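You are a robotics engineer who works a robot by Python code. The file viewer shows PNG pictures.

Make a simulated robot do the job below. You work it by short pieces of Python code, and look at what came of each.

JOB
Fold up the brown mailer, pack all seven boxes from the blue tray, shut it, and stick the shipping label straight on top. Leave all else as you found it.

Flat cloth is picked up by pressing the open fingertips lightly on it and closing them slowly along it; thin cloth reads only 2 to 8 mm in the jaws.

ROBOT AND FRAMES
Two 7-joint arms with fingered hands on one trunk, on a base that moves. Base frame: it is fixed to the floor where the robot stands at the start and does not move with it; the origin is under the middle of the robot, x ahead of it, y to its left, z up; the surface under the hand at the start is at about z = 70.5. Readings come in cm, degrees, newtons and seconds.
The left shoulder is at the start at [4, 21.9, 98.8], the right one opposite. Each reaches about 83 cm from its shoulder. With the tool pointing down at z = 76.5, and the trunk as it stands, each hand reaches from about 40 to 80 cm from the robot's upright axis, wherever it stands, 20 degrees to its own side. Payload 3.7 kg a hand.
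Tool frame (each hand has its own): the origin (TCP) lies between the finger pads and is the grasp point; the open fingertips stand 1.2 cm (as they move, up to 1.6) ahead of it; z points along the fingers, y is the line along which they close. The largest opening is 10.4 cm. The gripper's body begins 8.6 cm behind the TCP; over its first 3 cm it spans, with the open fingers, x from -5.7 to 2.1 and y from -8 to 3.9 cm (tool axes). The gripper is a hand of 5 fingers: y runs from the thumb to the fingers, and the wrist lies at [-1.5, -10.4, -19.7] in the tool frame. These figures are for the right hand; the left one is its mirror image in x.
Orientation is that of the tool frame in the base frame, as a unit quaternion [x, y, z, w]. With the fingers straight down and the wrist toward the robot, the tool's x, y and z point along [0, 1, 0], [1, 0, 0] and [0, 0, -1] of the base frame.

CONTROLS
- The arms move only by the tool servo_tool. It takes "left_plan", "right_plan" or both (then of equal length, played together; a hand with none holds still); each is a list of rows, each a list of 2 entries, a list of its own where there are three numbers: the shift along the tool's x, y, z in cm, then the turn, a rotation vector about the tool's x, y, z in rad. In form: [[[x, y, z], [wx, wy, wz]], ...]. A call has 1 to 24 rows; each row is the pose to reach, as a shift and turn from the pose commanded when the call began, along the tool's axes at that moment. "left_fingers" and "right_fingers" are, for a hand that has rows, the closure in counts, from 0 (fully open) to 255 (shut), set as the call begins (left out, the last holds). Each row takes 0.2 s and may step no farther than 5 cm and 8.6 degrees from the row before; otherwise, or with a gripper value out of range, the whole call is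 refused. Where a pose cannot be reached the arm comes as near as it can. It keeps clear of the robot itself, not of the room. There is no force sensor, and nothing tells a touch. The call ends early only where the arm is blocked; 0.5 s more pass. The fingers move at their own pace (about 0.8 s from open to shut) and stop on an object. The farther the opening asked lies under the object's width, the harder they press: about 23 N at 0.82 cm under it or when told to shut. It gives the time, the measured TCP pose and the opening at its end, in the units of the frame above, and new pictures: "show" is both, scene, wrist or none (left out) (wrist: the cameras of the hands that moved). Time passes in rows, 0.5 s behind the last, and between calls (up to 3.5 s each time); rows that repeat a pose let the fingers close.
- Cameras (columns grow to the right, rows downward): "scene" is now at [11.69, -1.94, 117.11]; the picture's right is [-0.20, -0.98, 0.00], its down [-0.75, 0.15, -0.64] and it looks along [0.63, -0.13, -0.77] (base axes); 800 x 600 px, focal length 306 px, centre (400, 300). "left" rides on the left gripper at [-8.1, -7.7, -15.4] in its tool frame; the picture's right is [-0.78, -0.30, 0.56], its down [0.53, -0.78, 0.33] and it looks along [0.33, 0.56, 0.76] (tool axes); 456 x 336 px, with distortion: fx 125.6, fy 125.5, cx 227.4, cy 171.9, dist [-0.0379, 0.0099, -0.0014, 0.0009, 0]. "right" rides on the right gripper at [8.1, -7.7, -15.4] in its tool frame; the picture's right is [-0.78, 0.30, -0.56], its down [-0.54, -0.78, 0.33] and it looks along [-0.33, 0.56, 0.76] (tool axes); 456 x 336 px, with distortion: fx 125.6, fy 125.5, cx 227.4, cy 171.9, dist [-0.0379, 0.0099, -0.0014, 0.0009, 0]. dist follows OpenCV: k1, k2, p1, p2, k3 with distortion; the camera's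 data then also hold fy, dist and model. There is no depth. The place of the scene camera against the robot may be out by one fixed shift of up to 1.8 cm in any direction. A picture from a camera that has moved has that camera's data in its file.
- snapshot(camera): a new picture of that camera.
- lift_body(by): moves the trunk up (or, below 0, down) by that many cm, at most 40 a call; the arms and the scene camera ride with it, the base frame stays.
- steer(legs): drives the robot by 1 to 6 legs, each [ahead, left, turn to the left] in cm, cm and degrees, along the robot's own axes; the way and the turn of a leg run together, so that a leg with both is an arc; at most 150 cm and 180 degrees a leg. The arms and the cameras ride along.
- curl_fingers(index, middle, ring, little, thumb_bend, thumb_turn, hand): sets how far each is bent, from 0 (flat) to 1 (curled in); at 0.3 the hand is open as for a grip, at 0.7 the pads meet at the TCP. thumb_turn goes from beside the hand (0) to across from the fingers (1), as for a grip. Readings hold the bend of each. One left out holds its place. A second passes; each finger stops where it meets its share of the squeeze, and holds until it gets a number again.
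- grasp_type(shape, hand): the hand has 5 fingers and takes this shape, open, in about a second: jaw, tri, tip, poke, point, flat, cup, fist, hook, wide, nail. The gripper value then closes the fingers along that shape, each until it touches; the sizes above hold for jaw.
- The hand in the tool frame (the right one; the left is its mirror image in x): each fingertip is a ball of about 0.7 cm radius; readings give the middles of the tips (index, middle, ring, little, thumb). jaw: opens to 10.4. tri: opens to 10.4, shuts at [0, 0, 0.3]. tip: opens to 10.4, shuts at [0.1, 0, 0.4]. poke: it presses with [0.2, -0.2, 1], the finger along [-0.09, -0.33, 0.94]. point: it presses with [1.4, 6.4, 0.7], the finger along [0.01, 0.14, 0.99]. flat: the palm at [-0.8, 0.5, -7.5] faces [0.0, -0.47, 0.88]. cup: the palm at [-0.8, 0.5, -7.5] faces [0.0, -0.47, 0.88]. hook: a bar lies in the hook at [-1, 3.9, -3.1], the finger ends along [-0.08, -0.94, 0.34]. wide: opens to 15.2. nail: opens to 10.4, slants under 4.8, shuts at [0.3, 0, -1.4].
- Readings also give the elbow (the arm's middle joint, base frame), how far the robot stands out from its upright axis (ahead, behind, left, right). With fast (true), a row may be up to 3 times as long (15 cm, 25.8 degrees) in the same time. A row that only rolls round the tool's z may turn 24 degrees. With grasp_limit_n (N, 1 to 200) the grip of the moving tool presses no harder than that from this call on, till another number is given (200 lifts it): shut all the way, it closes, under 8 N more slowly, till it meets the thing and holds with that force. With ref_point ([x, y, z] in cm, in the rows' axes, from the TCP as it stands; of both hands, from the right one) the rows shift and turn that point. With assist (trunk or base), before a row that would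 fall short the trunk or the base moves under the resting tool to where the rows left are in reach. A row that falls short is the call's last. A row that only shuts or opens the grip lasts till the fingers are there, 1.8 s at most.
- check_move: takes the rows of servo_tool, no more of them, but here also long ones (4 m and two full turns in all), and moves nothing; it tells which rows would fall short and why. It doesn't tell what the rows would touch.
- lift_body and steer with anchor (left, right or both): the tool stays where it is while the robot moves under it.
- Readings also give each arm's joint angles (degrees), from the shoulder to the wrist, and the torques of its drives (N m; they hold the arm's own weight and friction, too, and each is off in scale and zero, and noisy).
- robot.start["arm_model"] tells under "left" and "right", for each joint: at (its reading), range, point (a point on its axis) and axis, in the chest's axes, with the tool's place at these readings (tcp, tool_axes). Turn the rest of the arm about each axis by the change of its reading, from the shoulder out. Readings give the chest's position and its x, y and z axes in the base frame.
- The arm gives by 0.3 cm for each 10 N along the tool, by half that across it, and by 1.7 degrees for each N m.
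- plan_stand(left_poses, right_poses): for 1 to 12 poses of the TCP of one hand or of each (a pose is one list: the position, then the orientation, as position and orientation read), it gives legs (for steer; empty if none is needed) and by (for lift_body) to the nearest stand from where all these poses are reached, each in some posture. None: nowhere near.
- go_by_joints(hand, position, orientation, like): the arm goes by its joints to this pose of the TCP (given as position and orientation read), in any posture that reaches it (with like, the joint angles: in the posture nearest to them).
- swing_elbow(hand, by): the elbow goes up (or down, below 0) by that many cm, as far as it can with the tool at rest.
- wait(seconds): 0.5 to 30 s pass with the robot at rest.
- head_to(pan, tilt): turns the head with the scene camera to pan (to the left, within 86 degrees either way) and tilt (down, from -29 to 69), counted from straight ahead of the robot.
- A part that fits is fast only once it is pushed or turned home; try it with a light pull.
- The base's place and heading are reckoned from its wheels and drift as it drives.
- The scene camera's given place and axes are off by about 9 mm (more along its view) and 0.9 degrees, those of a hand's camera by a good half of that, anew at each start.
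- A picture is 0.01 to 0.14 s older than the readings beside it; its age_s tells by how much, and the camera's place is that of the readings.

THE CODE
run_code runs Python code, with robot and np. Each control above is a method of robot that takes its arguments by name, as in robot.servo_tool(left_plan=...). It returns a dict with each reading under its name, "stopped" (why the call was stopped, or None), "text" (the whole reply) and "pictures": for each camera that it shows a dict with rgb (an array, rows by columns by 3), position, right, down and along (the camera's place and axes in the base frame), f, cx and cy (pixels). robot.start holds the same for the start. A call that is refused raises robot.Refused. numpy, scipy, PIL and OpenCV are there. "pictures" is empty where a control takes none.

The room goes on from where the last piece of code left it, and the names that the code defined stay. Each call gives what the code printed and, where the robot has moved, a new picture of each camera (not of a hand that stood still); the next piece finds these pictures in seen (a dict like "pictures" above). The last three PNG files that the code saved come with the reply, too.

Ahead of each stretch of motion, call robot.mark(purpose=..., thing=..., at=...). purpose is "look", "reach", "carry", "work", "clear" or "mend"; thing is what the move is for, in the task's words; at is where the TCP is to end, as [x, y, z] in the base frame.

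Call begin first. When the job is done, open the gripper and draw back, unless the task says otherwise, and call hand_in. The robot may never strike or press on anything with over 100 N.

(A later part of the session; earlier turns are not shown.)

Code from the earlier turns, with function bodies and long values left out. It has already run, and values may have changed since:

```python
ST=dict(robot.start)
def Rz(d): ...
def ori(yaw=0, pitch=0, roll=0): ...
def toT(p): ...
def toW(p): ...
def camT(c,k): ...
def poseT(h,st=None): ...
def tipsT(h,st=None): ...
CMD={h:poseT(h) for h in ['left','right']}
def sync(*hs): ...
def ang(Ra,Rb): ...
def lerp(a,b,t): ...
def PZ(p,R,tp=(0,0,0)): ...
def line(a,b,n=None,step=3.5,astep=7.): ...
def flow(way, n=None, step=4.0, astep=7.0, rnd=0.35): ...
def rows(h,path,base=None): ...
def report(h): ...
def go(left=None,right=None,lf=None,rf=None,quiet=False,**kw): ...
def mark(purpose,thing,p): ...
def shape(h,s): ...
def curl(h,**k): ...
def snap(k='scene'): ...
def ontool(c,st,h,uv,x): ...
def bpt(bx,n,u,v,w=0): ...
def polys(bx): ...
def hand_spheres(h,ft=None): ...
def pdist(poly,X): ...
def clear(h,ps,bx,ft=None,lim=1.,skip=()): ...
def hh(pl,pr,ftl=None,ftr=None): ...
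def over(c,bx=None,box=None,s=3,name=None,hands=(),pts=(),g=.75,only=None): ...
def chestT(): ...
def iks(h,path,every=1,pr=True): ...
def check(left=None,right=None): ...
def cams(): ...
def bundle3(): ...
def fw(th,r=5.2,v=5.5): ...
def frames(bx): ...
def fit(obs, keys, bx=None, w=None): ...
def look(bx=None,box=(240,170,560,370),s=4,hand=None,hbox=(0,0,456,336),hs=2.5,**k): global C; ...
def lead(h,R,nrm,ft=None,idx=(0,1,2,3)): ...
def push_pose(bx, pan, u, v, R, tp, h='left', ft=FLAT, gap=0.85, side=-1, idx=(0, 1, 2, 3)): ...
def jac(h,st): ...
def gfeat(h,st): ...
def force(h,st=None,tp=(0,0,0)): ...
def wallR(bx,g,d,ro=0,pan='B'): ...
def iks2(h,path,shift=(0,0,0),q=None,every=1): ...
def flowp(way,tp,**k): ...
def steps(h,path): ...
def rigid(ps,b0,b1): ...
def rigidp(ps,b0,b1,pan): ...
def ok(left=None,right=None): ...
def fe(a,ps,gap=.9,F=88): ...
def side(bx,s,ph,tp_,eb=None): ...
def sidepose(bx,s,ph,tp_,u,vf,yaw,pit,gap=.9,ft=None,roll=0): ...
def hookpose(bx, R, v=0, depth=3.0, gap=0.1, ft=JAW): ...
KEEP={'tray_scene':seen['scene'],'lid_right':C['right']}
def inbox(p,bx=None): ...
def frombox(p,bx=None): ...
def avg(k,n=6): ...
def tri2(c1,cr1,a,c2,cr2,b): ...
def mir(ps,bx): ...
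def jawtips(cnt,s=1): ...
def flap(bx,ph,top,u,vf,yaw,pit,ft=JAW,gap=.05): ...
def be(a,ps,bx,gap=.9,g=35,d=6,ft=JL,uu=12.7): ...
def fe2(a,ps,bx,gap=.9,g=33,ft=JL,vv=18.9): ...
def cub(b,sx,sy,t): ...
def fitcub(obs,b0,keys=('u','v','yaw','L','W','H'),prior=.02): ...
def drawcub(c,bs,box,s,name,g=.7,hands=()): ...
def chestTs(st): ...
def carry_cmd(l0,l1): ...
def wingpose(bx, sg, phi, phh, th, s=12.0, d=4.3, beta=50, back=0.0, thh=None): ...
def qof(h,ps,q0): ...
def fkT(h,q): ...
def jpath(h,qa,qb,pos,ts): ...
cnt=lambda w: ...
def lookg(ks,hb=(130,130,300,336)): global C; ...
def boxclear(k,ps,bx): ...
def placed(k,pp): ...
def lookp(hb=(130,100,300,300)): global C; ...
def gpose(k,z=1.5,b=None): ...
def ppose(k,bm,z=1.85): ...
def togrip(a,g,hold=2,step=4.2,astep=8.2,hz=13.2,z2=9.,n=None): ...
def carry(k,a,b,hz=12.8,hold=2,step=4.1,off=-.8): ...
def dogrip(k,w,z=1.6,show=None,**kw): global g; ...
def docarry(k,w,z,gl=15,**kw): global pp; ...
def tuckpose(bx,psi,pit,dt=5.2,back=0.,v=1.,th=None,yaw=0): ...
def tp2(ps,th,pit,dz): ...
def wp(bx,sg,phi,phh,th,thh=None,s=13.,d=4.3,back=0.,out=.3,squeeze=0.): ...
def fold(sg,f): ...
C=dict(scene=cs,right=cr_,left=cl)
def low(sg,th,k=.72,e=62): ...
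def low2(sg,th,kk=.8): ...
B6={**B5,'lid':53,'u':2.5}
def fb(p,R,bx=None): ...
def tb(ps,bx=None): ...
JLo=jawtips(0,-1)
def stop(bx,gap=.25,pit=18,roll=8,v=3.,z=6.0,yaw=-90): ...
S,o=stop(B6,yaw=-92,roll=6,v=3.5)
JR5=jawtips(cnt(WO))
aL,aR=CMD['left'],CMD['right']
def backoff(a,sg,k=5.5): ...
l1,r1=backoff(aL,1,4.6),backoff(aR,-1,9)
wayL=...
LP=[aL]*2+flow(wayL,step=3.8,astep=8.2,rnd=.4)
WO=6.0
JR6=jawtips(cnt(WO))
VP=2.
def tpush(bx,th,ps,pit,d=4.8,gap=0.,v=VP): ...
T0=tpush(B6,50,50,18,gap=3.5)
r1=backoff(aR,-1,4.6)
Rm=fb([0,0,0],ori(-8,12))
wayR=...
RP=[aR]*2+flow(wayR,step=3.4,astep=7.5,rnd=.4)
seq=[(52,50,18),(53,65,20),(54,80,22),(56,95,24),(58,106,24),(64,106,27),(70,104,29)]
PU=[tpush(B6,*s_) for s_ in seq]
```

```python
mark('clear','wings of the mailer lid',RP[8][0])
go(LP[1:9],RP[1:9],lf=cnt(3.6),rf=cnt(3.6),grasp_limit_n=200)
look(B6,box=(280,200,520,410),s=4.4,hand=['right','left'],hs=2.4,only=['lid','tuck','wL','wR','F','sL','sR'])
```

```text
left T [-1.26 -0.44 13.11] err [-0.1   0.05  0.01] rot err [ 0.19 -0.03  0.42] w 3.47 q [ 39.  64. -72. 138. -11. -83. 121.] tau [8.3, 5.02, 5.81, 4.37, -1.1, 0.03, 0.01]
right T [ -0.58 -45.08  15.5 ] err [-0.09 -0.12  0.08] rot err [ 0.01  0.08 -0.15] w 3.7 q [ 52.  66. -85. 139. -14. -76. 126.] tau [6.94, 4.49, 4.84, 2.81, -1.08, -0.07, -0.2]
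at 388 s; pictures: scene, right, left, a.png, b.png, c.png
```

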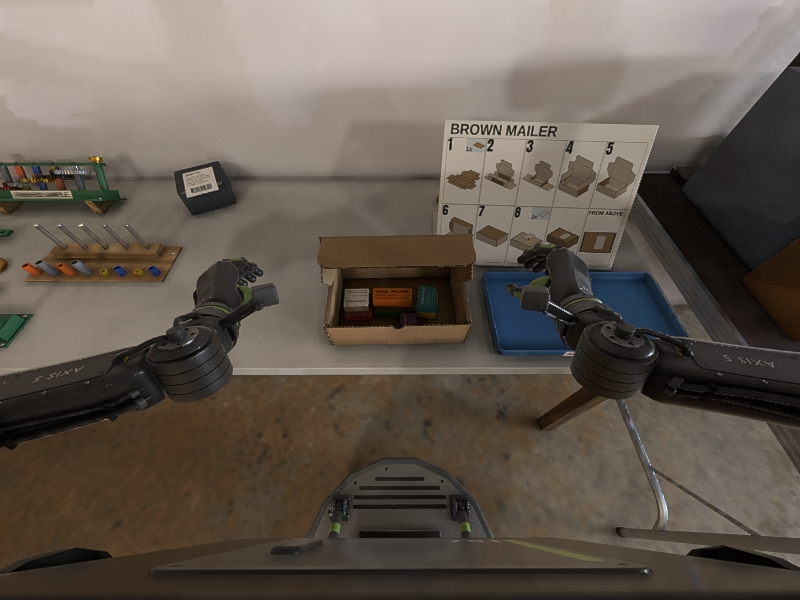

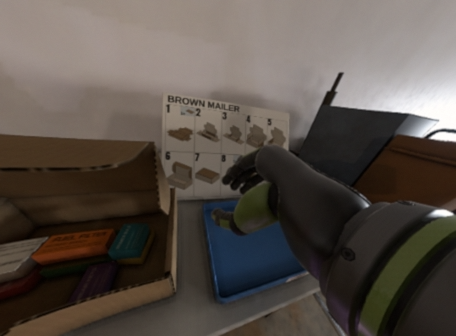

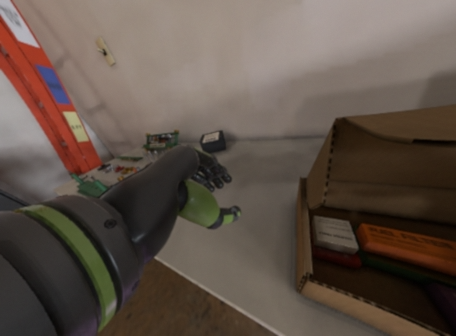

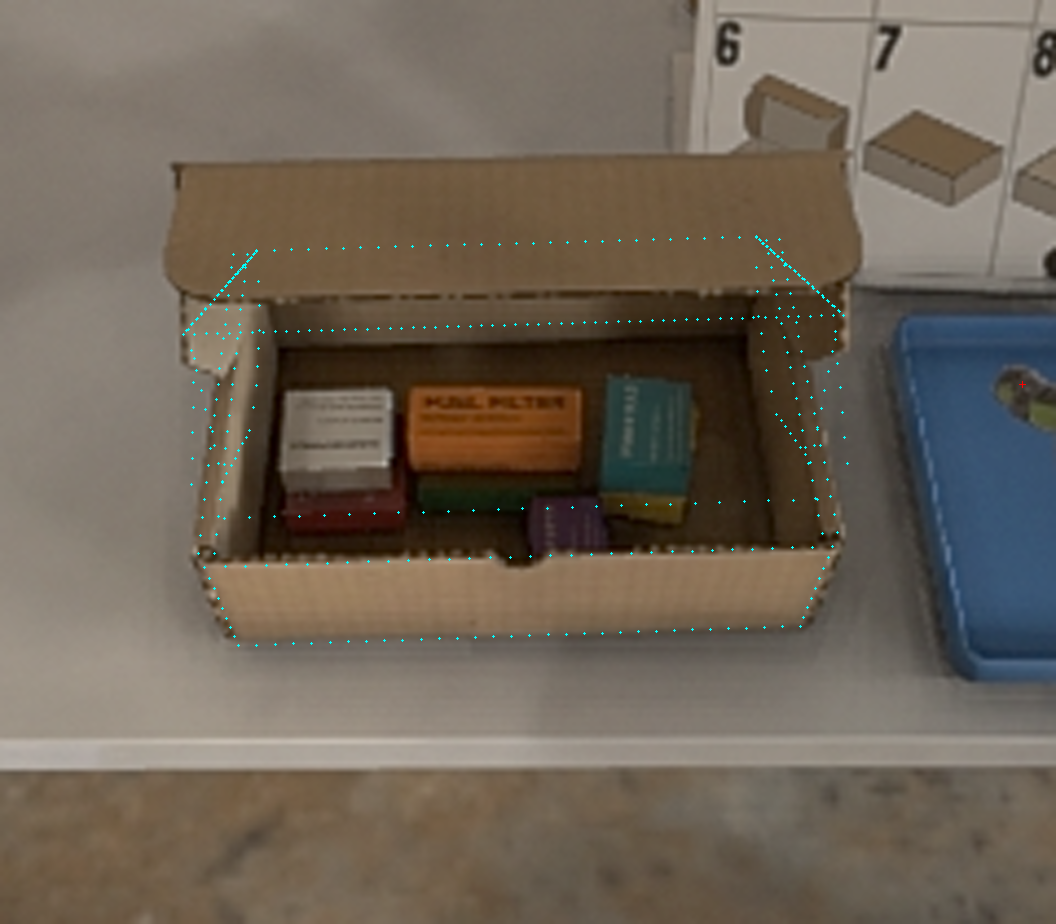

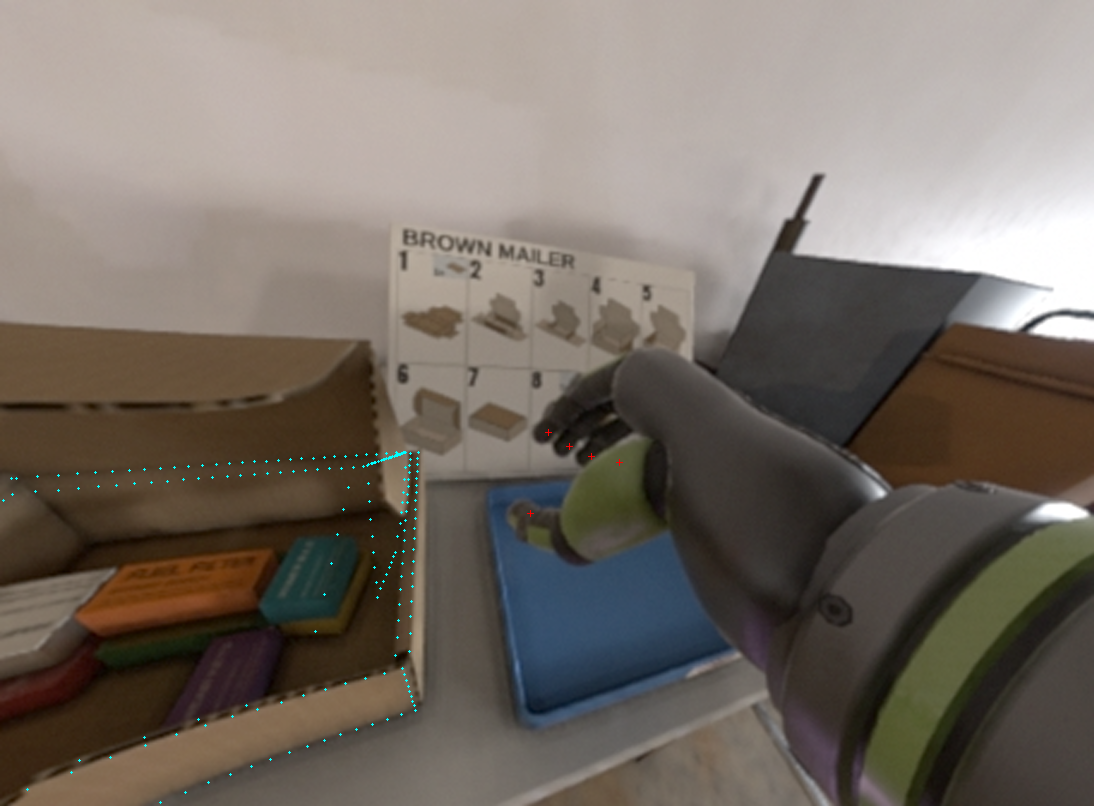

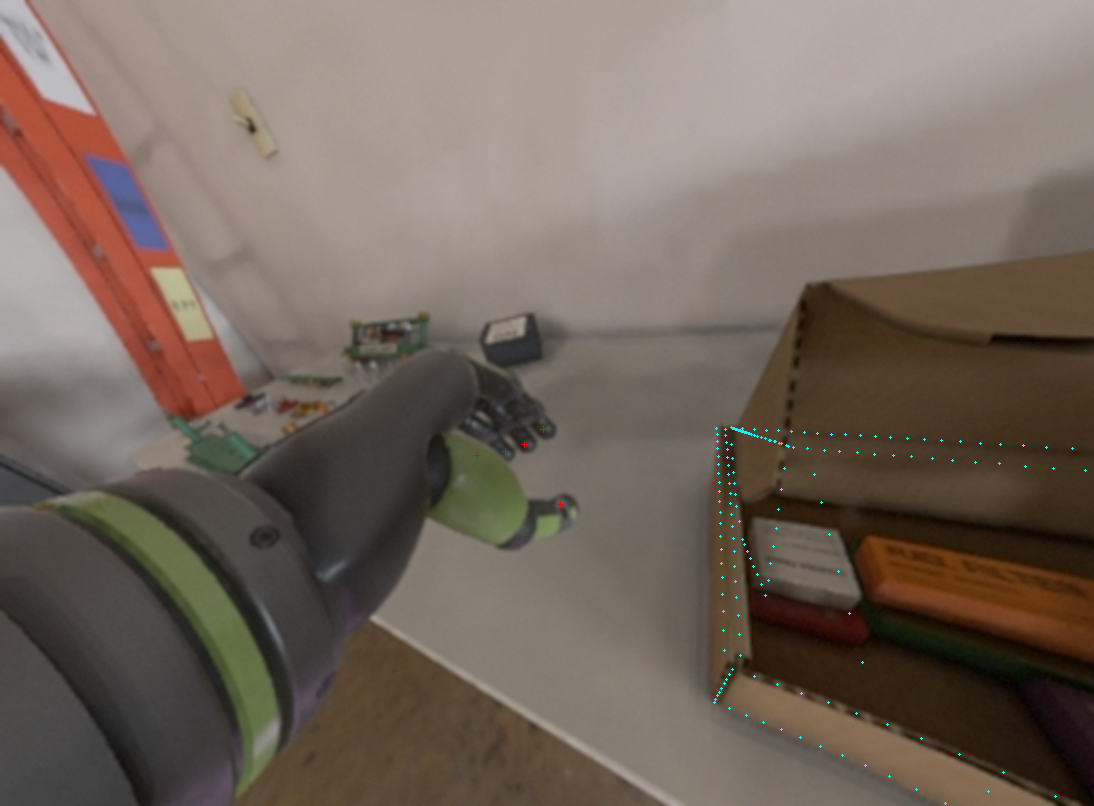

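```python
A=(280,200,4.4);Bc=(0,0,2.4);cs,cr_,cl=C['scene'],C['right'],C['left']
B7=fit([(cs,A,[('lid',33.2,12.1,172,166),('lid',33.2,-12.1,850,152),('F',-16.35,12.9,205,565),('F',-16.35,-12.9,836,548),('F',-8.6,12.9,232,640),('F',-8.6,-12.9,808,627),('tuck',40.3,10.3,205,297),('tuck',40.3,-10.3,830,288),('wL',30.2,18.9,186,365),('wR',30.2,-18.9,841,352),('B',8.6,12.4,279,348),('B',8.6,-12.4,745,336)]),
(cr_,Bc,[('lid',33.2,-12.1,369,342),('F',-8.6,-12.9,418,711),('wR',30.2,-18.9,384,484)]),(cl,Bc,[('lid',33.2,12.1,808,285),('F',-8.6,12.9,718,704),('wL',30.2,18.9,778,490)])],['u','v','yaw','lid','z','tuck','wL','wR'],{**B6,'lid':33})
over(cs,B7,(280,200,520,410),4.4,'a.png',only=['lid','tuck','wL','wR','F']);over(cl,B7,(250,90,456,336),4,'b.png',only=['lid','tuck','wL','wR','F'],g=.6)
```

```text
{'u': 2.4, 'v': -24.04, 'yaw': 1.72, 'lid': 33.32, 'z': 0.33, 'tuck': 49.07, 'wL': 88.09, 'wR': 87.2} rms 1.27 max 6.2
at 388 s; pictures: a.png, b.png
```

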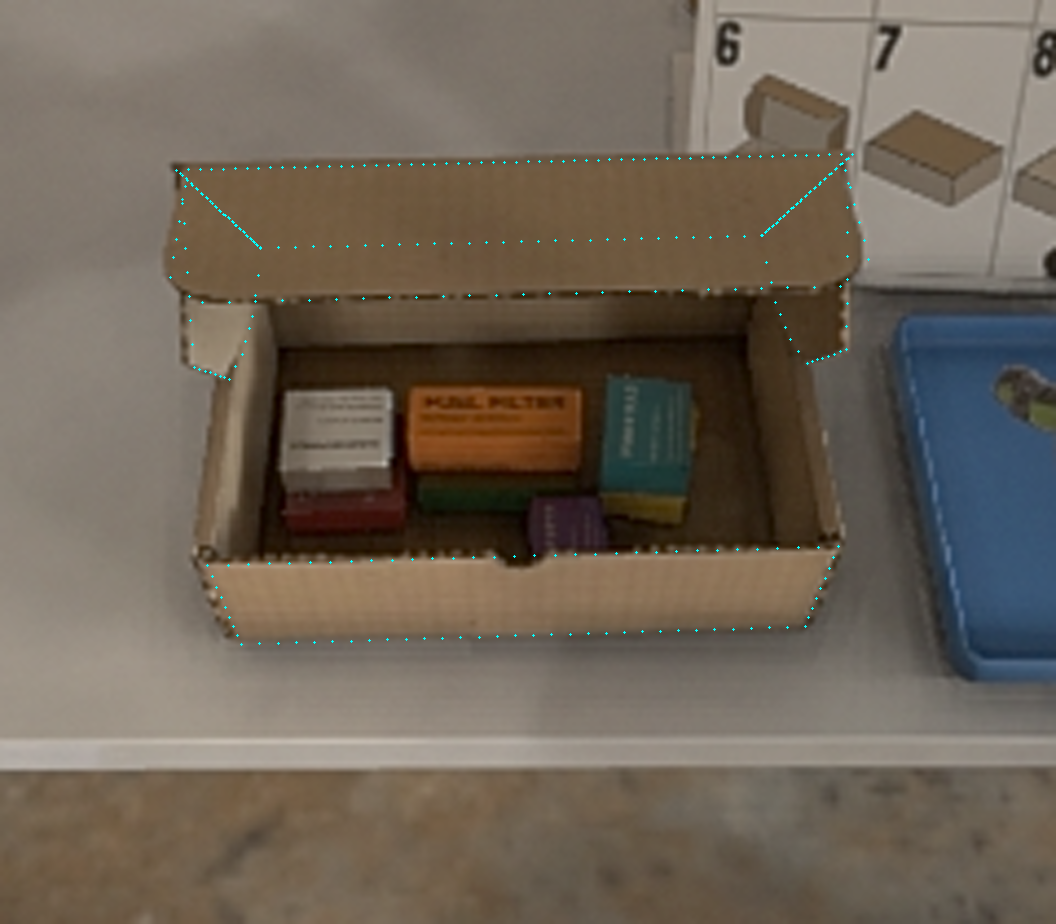

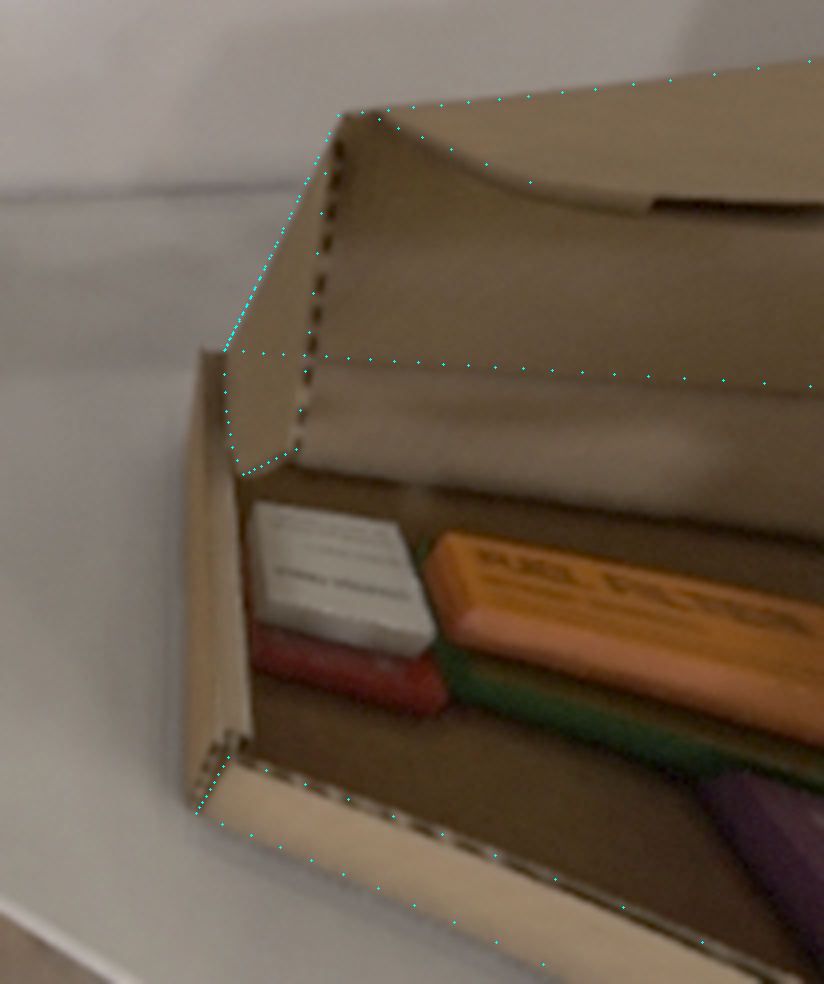

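```python
B6={**B7,'z':.25,'u':2.45,'v':-23.98}
S,o=stop(B6,yaw=-93,roll=4,v=4.5,pit=19,gap=.3);print(o,tb(S)[0],[clear('left',S,{**B6,'lid':t},ft=JLo,lim=2.5,skip=('B',)) for t in(33,45,55)])
aL,aR=CMD['left'],CMD['right']
wayL=[aL,fb([3,25,13],tb(lerp(aL,fb([0,0,0],ori(20,12)),.85))[1]),fb([13,19,11],ori(-62,14,4)),(S[0]+[2.2,2,1.6],S[1]),S]
LP=flow(wayL,step=3.8,astep=8.2,rnd=.4)
T0=tpush(B6,33.3,49,16,gap=1.6)
Rm=fb([0,0,0],ori(-8,12))
wayR=[aR,fb([2,-21.5,22],tb(lerp(aR,Rm,.8))[1]),fb([1,-12,29.5],tb(lerp(Rm,T0,.5))[1]),(T0[0]+[0,-1.5,2.5],T0[1]),T0]
RP=flow(wayR,step=3.,astep=6.5,rnd=.4)
for i,p in enumerate(LP): print(i,tb(p)[0].round(1),clear('left',p,B6,ft=JLo,lim=1.5))
for i,p in enumerate(RP): print(i,tb(p)[0].round(1),clear('right',p,B6,ft=JR6,lim=1.5),hh(LP[i],p,JLo,JR6)[0])
seq=[(34,55,16),(38,63,16),(45,72,18),(50,85,21),(54,98,23),(57,106,24),(64,106,27),(70,104,29)]
PU=[tpush(B6,*s_) for s_ in seq]
for s_,p in zip(seq,PU): print(s_,tb(p)[0].round(1),clear('right',p,{**B6,'lid':s_[0],'tuck':s_[1]},ft=JR6,lim=1.5),hh(S,p,JLo,JR6))
print(steps('left',LP),steps('right',RP),ok(LP,RP),ok(None,RP+PU))
```

```text
{'idxP': np.float64(1.34), 'idx': np.float64(0.29), 'midP': np.float64(3.14), 'mid': np.float64(2.02), 'rngP': np.float64(4.58), 'rng': np.float64(3.81), 'litP': np.float64(6.18), 'lit': np.float64(5.31), 'thP': np.float64(0.5), 'th': np.float64(0.7), 'palm': np.float64(3.43), 'wrist': np.float64(4.63), 'cam': np.float64(8.98)} [10.82  4.12  4.47] [['base/th 2.5', 'lid/idx 0.4', 'wL/thP 2.0', 'sL/thP 2.4', 'iL/thP 2.5', 'table/th 1.7'], ['base/th 2.5', 'lid/idx 0.4', 'wL/thP 2.0', 'sL/thP 2.4', 'iL/thP 2.5', 'table/th 1.7'], ['base/th 2.5', 'lid/idx 0.4', 'wL/thP 2.0', 'sL/thP 2.4', 'iL/thP 2.5', 'table/th 1.7']]
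0 [-1.7 23.9 12.9] []
1 [ 0.1 24.3 12.9] []
2 [ 1.9 24.5 12.9] []
3 [ 3.4 24.3 12.8] []
4 [ 4.6 23.8 12.6] []
5 [ 5.7 23.3 12.4] []
6 [ 6.7 22.7 12.3] []
7 [ 7.7 22.2 12.1] []
8 [ 8.7 21.6 11.9] []
9 [ 9.6 21.  11.7] []
10 [10.5 20.3 11.4] []
11 [11.3 19.3 11.1] []
12 [12.1 18.1 10.6] []
13 [12.7 16.5 10.1] []
14 [13.  14.1  9.1] []
15 [13.  10.9  7.9] []
16 [12.9  7.6  6.6] []
17 [11.9  5.1  5.2] []
18 [10.8  4.1  4.5] ['B/idx 0.4', 'lid/idx 0.4']
0 [ -2.7 -21.   16.2] [] 24.9
1 [ -1.5 -21.1  17.7] [] 24.4
2 [ -0.3 -21.2  19.2] [] 24.0
3 [  0.9 -21.   20.9] [] 23.8
4 [  1.6 -19.6  23.2] [] 23.3
5 [  1.6 -17.4  25.2] [] 22.9
6 [  1.3 -15.1  27. ] [] 22.8
7 [  0.9 -12.4  28.4] [] 22.7
8 [ 0.4 -9.6 29.1] [] 22.3
9 [-0.2 -6.6 29.1] [] 21.7
10 [-0.8 -3.7 28.9] [] 21.2
11 [-1.4 -0.8 28.5] [] 20.6
12 [-1.7  1.3 27.3] [] 18.0
13 [-1.7  2.  26.1] [] 16.4
(34, 55, 16) [-2.2  2.  23.9] ['tuck/th -0.0'] (np.float64(12.1), 'palm', 'idx')
(38, 63, 16) [-3.2  2.  22.2] ['tuck/th -0.0'] (np.float64(11.4), 'palm', 'idx')
(45, 72, 18) [-4.6  2.  19.6] ['lid/idx 1.5', 'tuck/th -0.0'] (np.float64(10.9), 'palm', 'idx')
(50, 85, 21) [-5.   2.  17.3] ['lid/idx 0.9', 'tuck/th -0.1'] (np.float64(10.2), 'palm', 'idx')
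(54, 98, 23) [-4.8  2.  15.4] ['lid/idx 0.6', 'tuck/th -0.0'] (np.float64(9.4), 'palm', 'idx')
(57, 106, 24) [-4.5  2.  14.3] ['lid/idx 0.5', 'tuck/th -0.1'] (np.float64(8.9), 'palm', 'idx')
(64, 106, 27) [-5.1  2.  12.4] ['lid/idx 0.2', 'tuck/th -0.1'] (np.float64(9.2), 'palm', 'idx')
(70, 104, 29) [-5.5  2.  10.8] ['F/th 0.1', 'lid/idx -0.2', 'tuck/th -0.0'] (np.float64(9.7), 'palm', 'idx')
(np.float64(3.6), np.float64(7.88), 19) (np.float64(3.0), np.float64(6.5), 14) True True
at 388 s; pictures: scene
```

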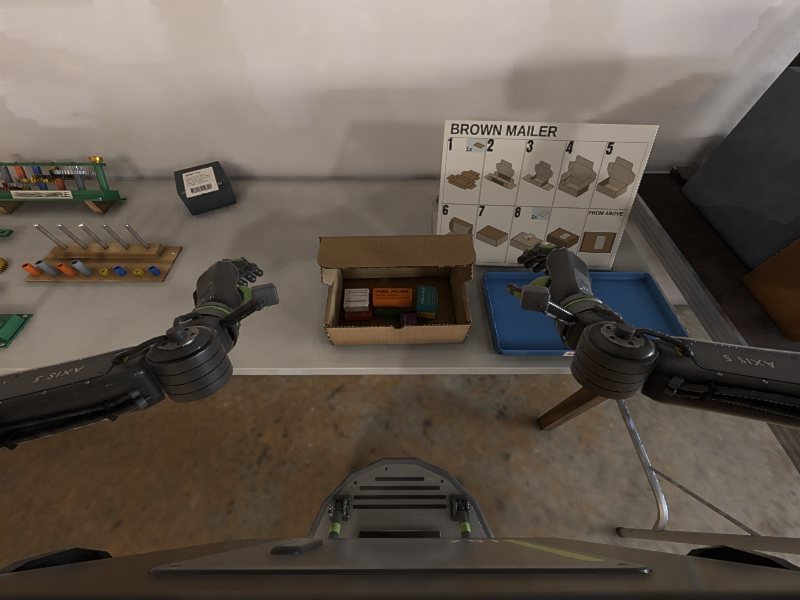

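```python
mark('reach','tuck flap of the mailer lid',T0[0])
go(LP,RP,lf=0,rf=cnt(WO))
print(ST['right_fingertips'])
look(B6,box=(280,180,520,390),s=4.4,hand=['right','left'],hs=2.4,only=['lid','tuck','wL','wR','F','B'])
```

```text
left T [ 13.21 -19.44   4.72] err [0.07 0.1  0.  ] rot err [-0.23  0.31  0.13] w 9.78 q [ 65.  19. -72.  43. 125. -63. -90.] tau [19.01, -0.19, 5.81, 3.4, 0.92, 0.02, -0.02]
right T [  0.58 -22.15  26.56] err [-0.13 -0.12  0.18] rot err [ 0.37  0.16 -0.18] w 5.94 q [  91.   16.  -84.  118.   41. -102.   93.] tau [13.2, 1.29, 6.46, 0.04, -0.78, -0.16, -0.17]
[[0.65, 3.74, 0.4], [-1.12, 3.66, 0.41], [-2.75, 3.74, 0.03], [-4.2, 3.9, -1.24], [-0.01, -3.83, 0.33]]
at 395 s; pictures: scene, right, left, a.png, b.png, c.png
```

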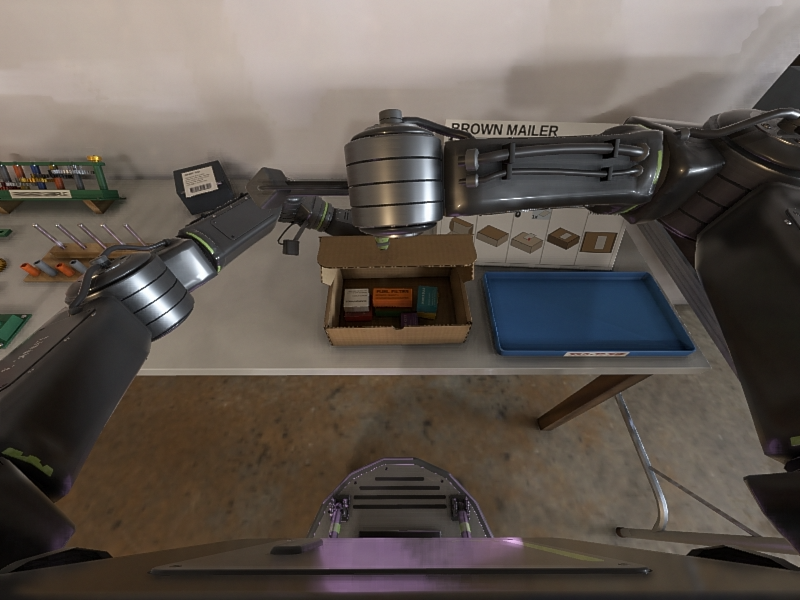

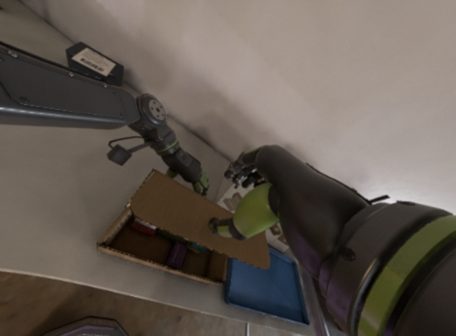

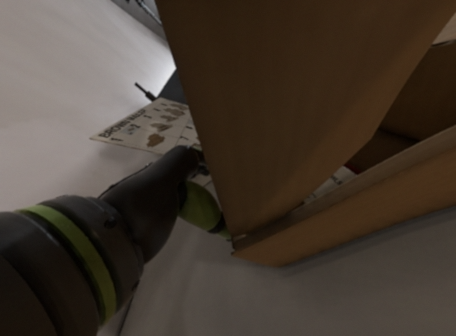

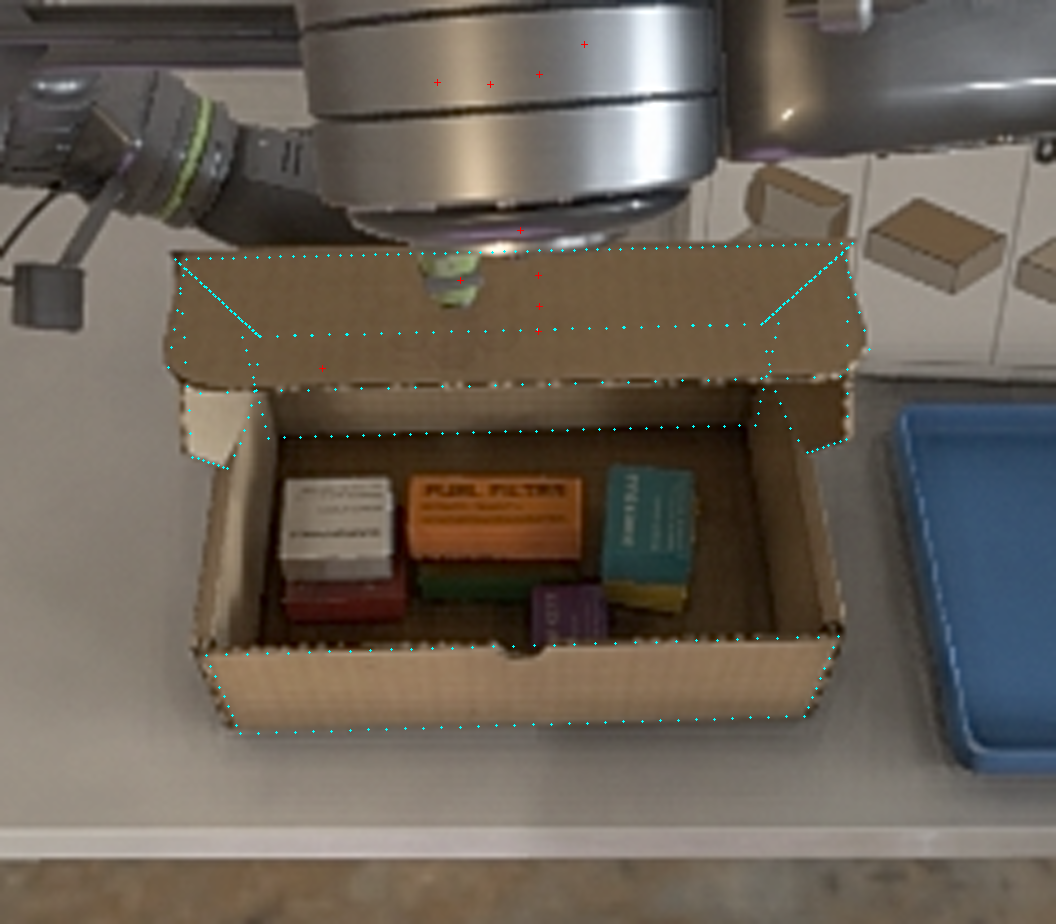

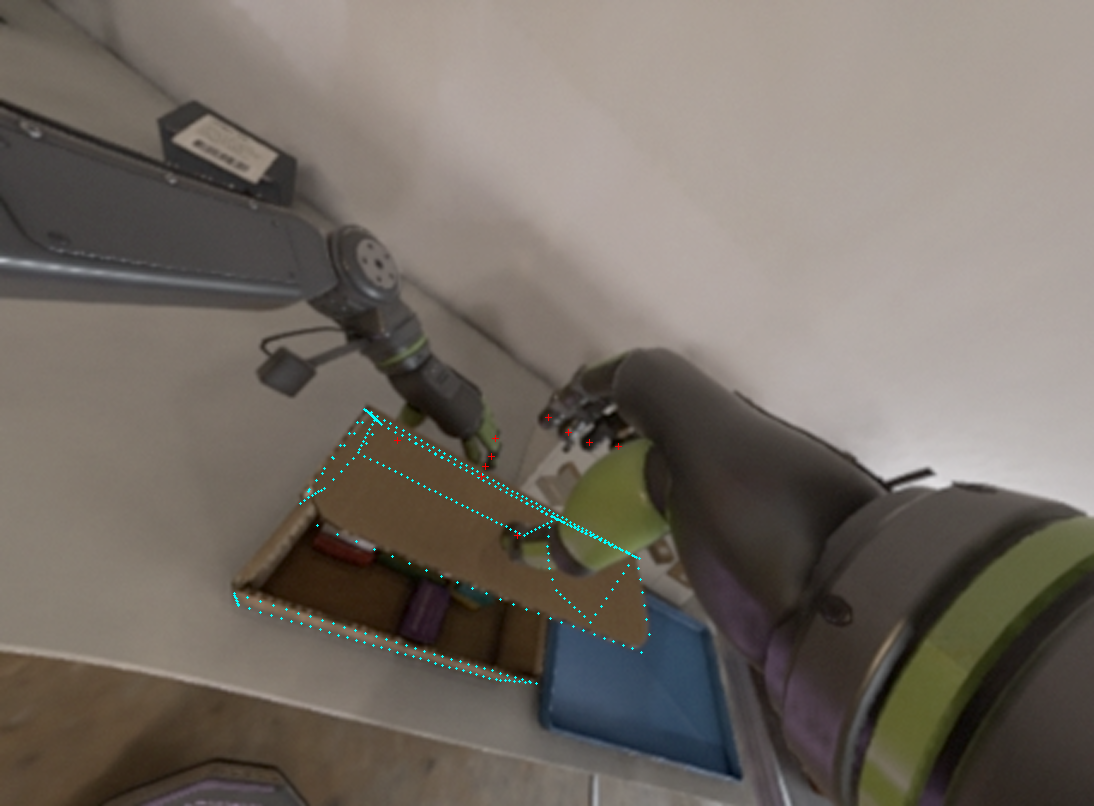

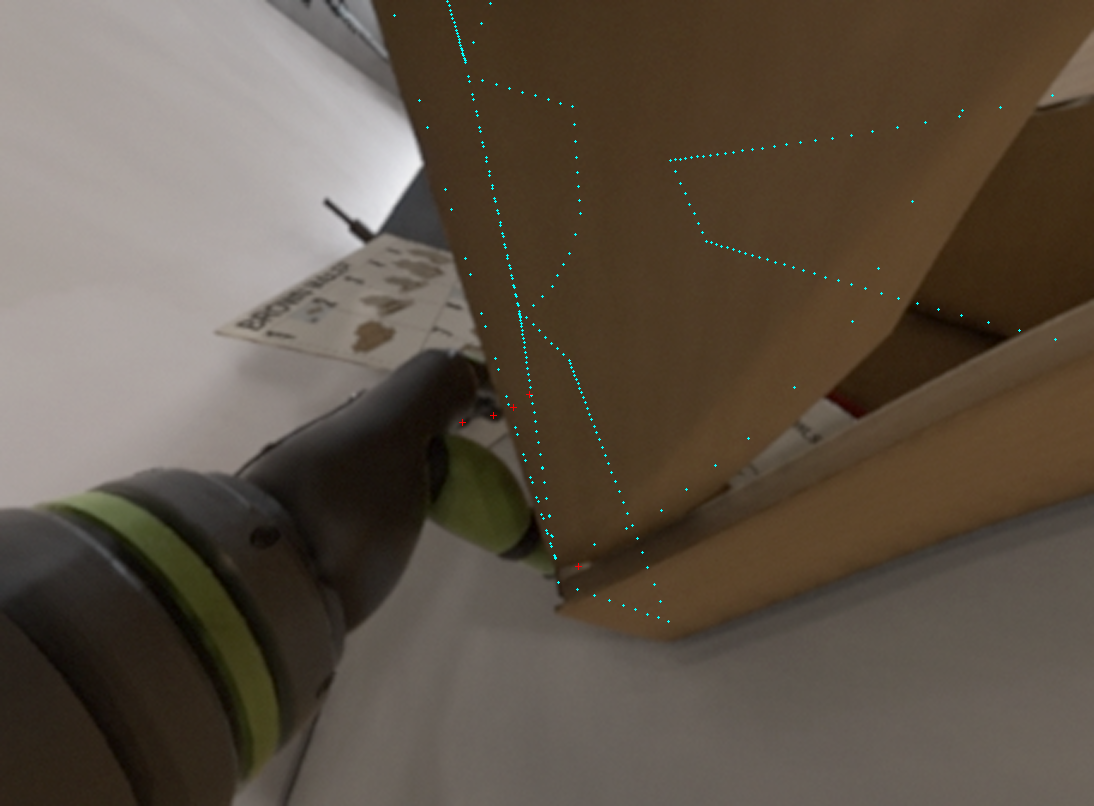

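```python
KEEP['lab_right']=C['right']
seq=np.array([(33.3,50,16,0),(35,57,16,0),(38,63,16,0),(41.5,67.5,17,0),(45,72,18,.1),(47.5,78,19.5,.25),(50,85,21,.45),(52,91.5,22,.6),(54,98,23,.75),(55.5,103,23.5,.85),(57,106,24,.9)])
def pu(th,ps,pit,du,d=4.8):
    p,R=tpush(B6,th,ps,pit,d=d);return (p+Rz(B6['yaw'])@[du,0,-.15],R)
PU=[pu(*s_) for s_ in seq];print(steps('right',PU))
if ok(None,PU):
    mark('work','tuck flap of the mailer lid (tuck in)',PU[-1][0])
    go(None,PU);report('left');print(ST['right_fingertips'])
    look({**B6,'u':B6['u']+.4,'lid':57,'tuck':106},box=(280,200,520,410),s=4.4,hand=['right','left'],hs=2.4,only=['lid','tuck','wL','F','B'])
```

```text
(np.float64(1.83), np.float64(1.5), 11)
right T [ -1.51 -22.09  14.68] err [-0.3   0.    0.33] rot err [0.24 0.49 0.26] w 5.98 q [  79.   14. -103.  122.   15. -102.  106.] tau [11.94, 1.35, 5.27, 0.31, -1.01, -0.33, -0.19]
left T [ 13.23 -19.45   4.71] err [ 0.09  0.08 -0.01] rot err [-0.23  0.35  0.35] w 9.6 q [ 65.  19. -72.  43. 125. -63. -90.] tau [18.25, -0.88, 5.66, 4.73, 1.24, -0.4, 0.01]
[[0.65, 3.74, 0.4], [-1.12, 3.66, 0.41], [-2.75, 3.74, 0.03], [-4.2, 3.9, -1.24], [-0.01, -3.84, 0.3]]
at 401 s; pictures: scene, right, a.png, b.png, c.png
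```

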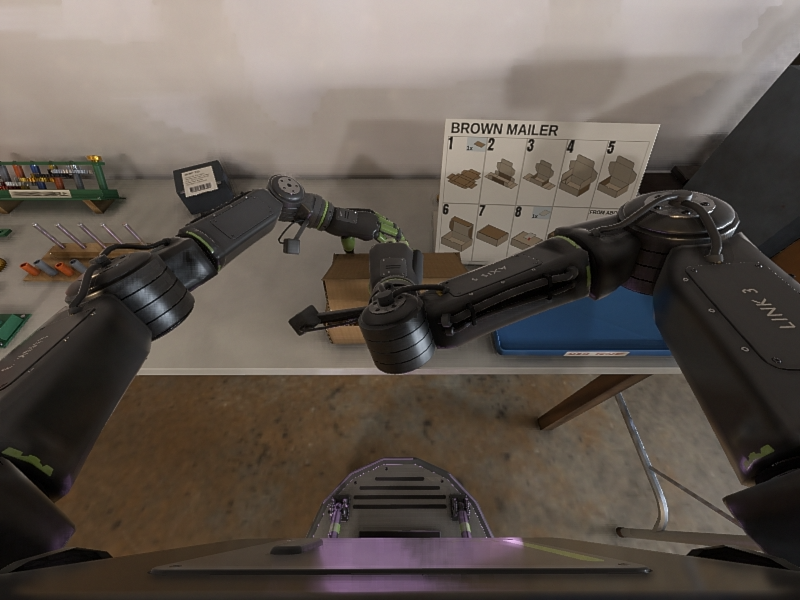

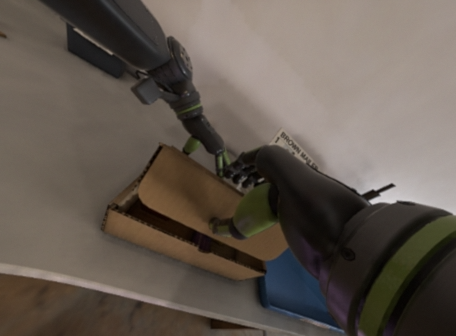

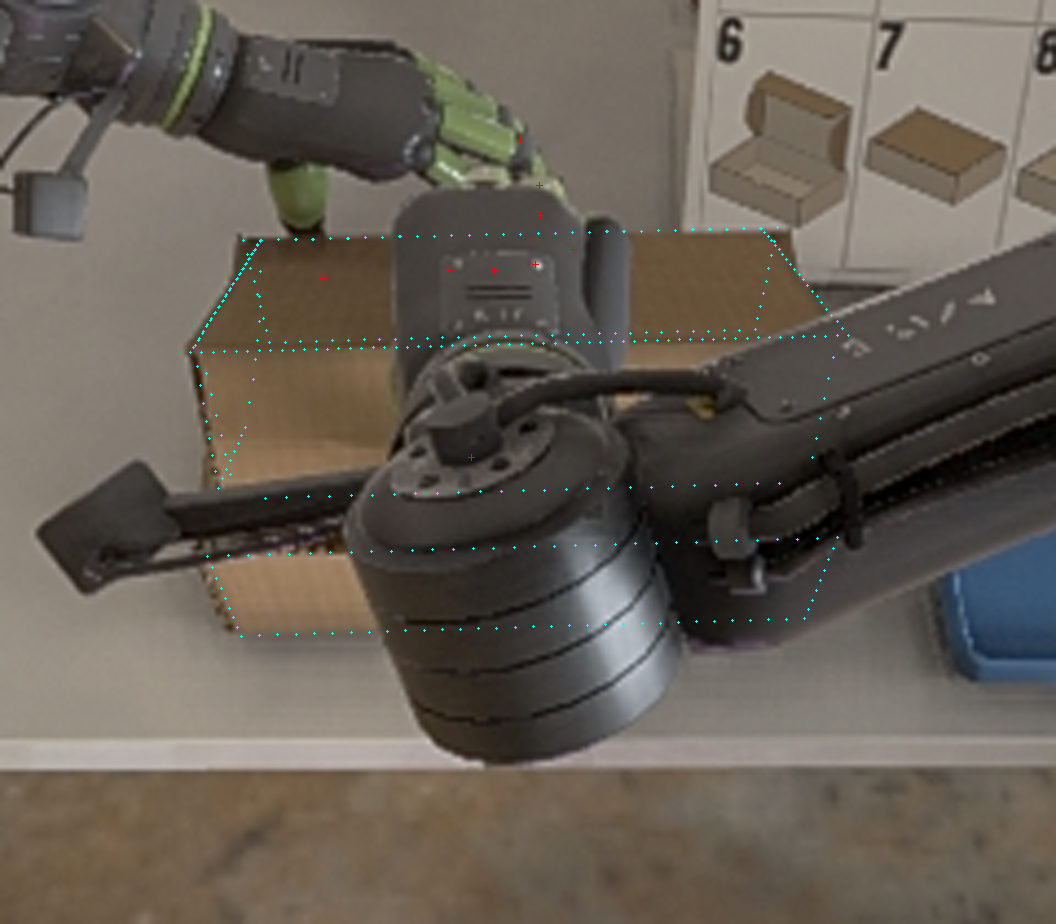

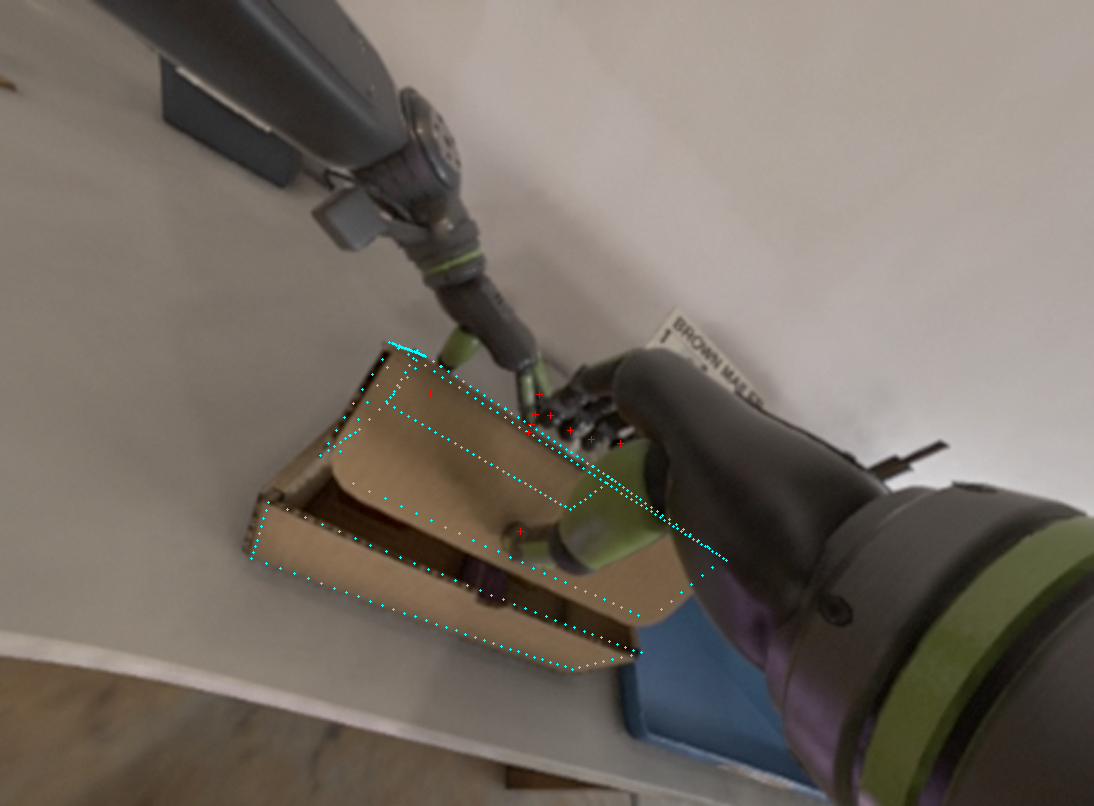

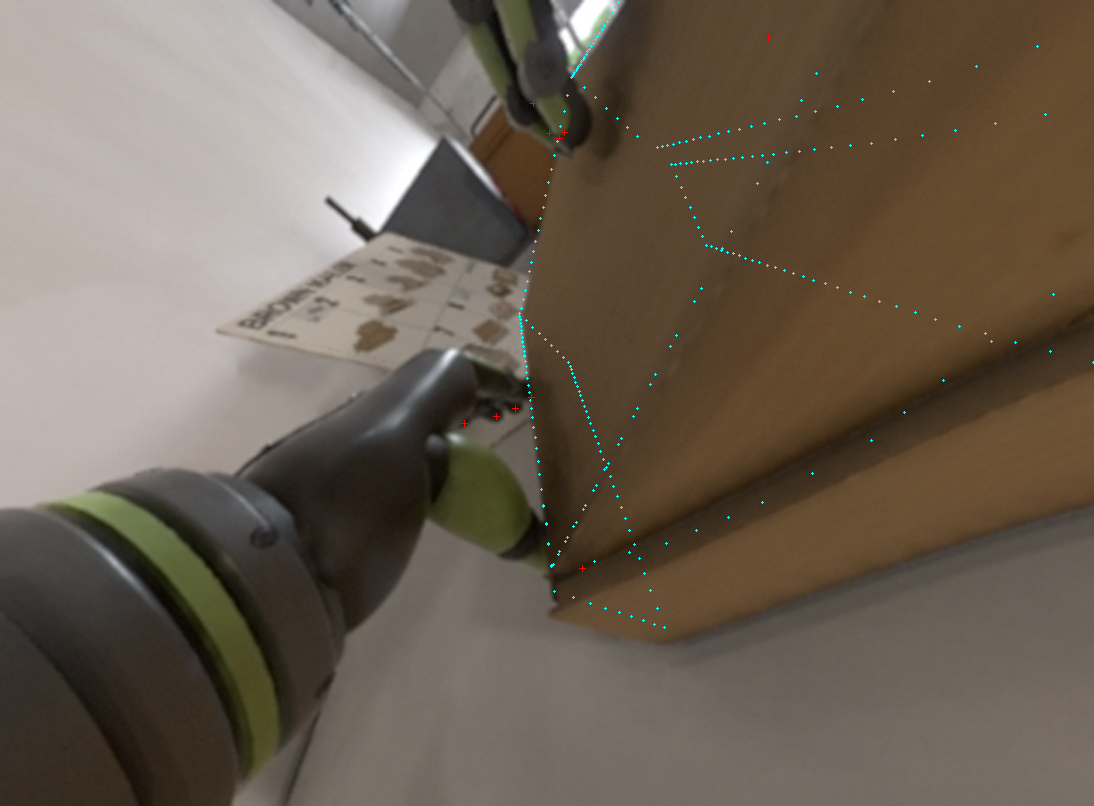

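```python
cr_=avg('right',8);cs=C['scene'];A=(280,200,4.4);Bc=(0,0,2.4)
B8=fit([(cs,A,[('lid',33.2,12.1,187,349),('F',-8.6,12.9,232,634),('lid',16.4,12.1,256,238),('lid',16.4,-12.1,768,230)]),
(cr_,Bc,[('lid',33.2,12.1,389,344),('F',-8.6,12.9,248,556),('F',-16.35,12.9,262,500),('F',-8.6,-12.9,575,672),('F',-16.35,-12.9,640,655),('tuck',40.3,10.3,350,494),('tuck',40.3,-10.3,640,626)])],['u','v','yaw','lid','z','tuck','F'],{**B6,'lid':57,'tuck':103})
over(cr_,B8,(95,135,305,290),5,'a.png',only=['lid','tuck','F'],g=.7);over(cr_,None,(95,135,305,290),5,'b.png',g=.7)
Rt,tt=frames(B8)['tuck'];print('thumb in tuck',(tipsT('right')[4]-tt)@Rt-[33.2,0,0]);Rt,tt=frames(B8)['lid'];print('fingers in lid',(tipsT('right')[:3]-tt)@Rt-[16.4,0,0])
h=bpt(B8,'lid',16.4,0);print('edge radius',np.linalg.norm(bpt(B8,'tuck',40.3,0)-h),'wall top',np.linalg.norm(bpt(B8,'F',-16.35,0)-h),inbox(bpt(B8,'tuck',40.3,0),B8))
```

```text
{'u': 2.75, 'v': -23.98, 'yaw': 1.27, 'lid': 57.51, 'z': 0.38, 'tuck': 101.39, 'F': 87.37} rms 0.86 max 2.2
thumb in tuck [ 4.63  1.94 -0.31]
fingers in lid [[11.83  2.68 -1.59]
 [11.84  0.91 -1.53]
 [12.09 -0.73 -1.81]]
edge radius 16.89786024119791 wall top 17.497174972299373 [-8.2   0.   10.07]
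at 404 s; pictures: a.png, b.png
```

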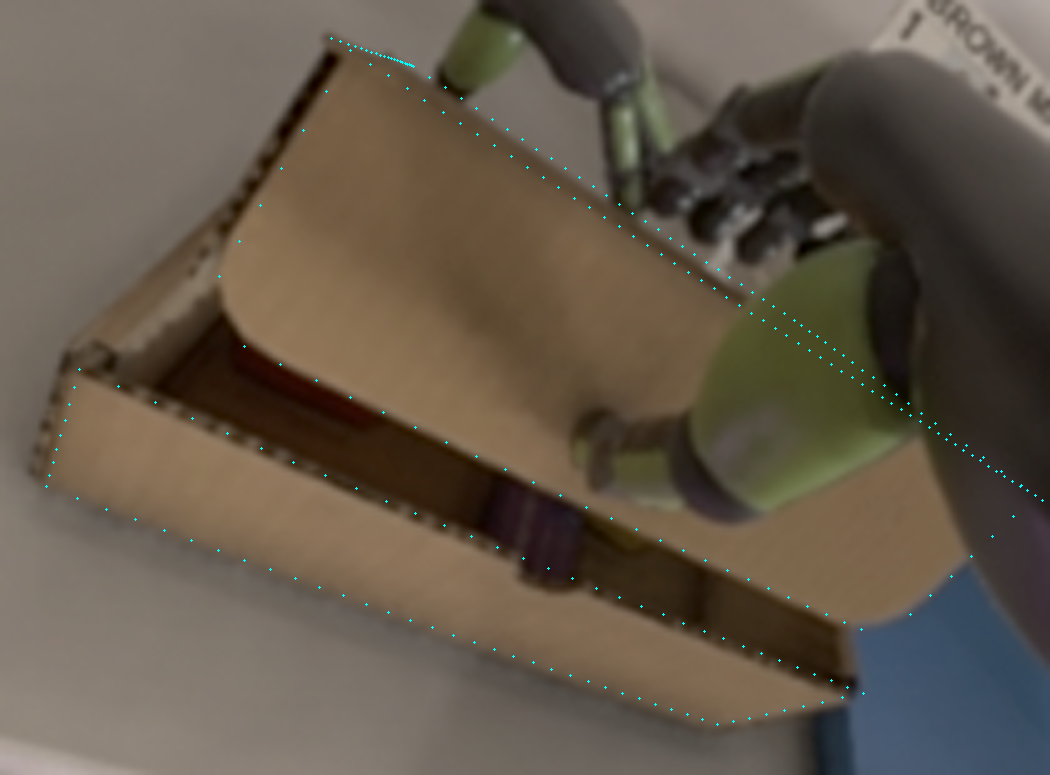

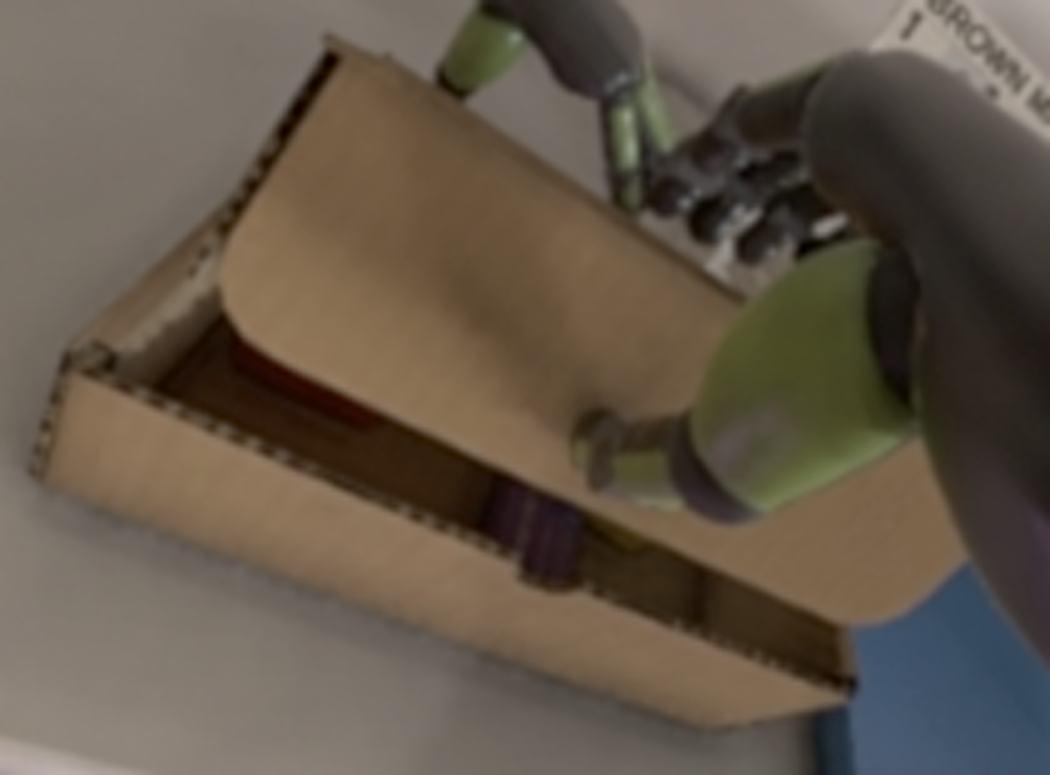

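```python
B8={**B8,'z':.3}
a=CMD['right'];tht=a[0]+a[1]@JR6[4]
def lower(th,pit,inw):
    p=rigidp((tht,a[1]),B8,{**B8,'lid':th},'lid')[0];hd=bpt(B8,'lid',16.4,2)-p;hd/=np.linalg.norm(hd)
    return PZ(p+hd*inw+[0,0,-.1],ori(B6['yaw'],pit),JR6[4])
LW=[lower(*x) for x in[(59,24,.2),(61.5,24.3,.3),(64,25.7,.3),(66.5,28,.3),(68.5,29.7,.25),(70,31,.2)]]
Rt,tt=frames({**B8,'lid':70})['lid'];pe=(LW[-1][0]+[-.3,0,.33],LW[-1][1])
print((JR6[:3]@pe[1].T+pe[0]-tt)@Rt-[16.4,0,0],clear('right',pe,{**B8,'lid':70,'tuck':106},ft=JR6,lim=1),steps('right',LW))
if ok(None,LW):
    mark('work','mailer lid (shut)',LW[-1][0])
    go(None,LW);print(ST['right_fingertips'])
    C={'scene':snap(),'right':avg('right',6),'left':snap('left')}
    over(C['right'],{**B8,'lid':69.5,'tuck':104},(85,125,305,290),5,'a.png',only=['lid','F'],g=.7);over(C['scene'],{**B8,'lid':69.5,'tuck':104},(280,200,520,410),4.4,'b.png',only=['lid','F'])
```

```text
[[11.13  2.61 -1.26]
 [11.1   0.94 -1.26]
 [11.35 -0.75 -1.56]] ['F/th 0.6', 'lid/idx 0.5', 'tuck/th -0.6'] (np.float64(0.7), np.float64(2.3), 6)
right T [ -2.18 -22.21  11.43] err [-0.33 -0.11  0.32] rot err [-0.02  0.15  0.26] w 6.14 q [  75.   11. -112.  120.    2. -105.  111.] tau [11.59, 0.19, 4.95, 0.58, -1.01, -0.47, -0.15]
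[[0.65, 3.74, 0.4], [-1.12, 3.66, 0.41], [-2.75, 3.74, 0.03], [-4.2, 3.9, -1.24], [0.01, -3.86, 0.33]]
at 409 s; pictures: scene, right, a.png, b.png
```

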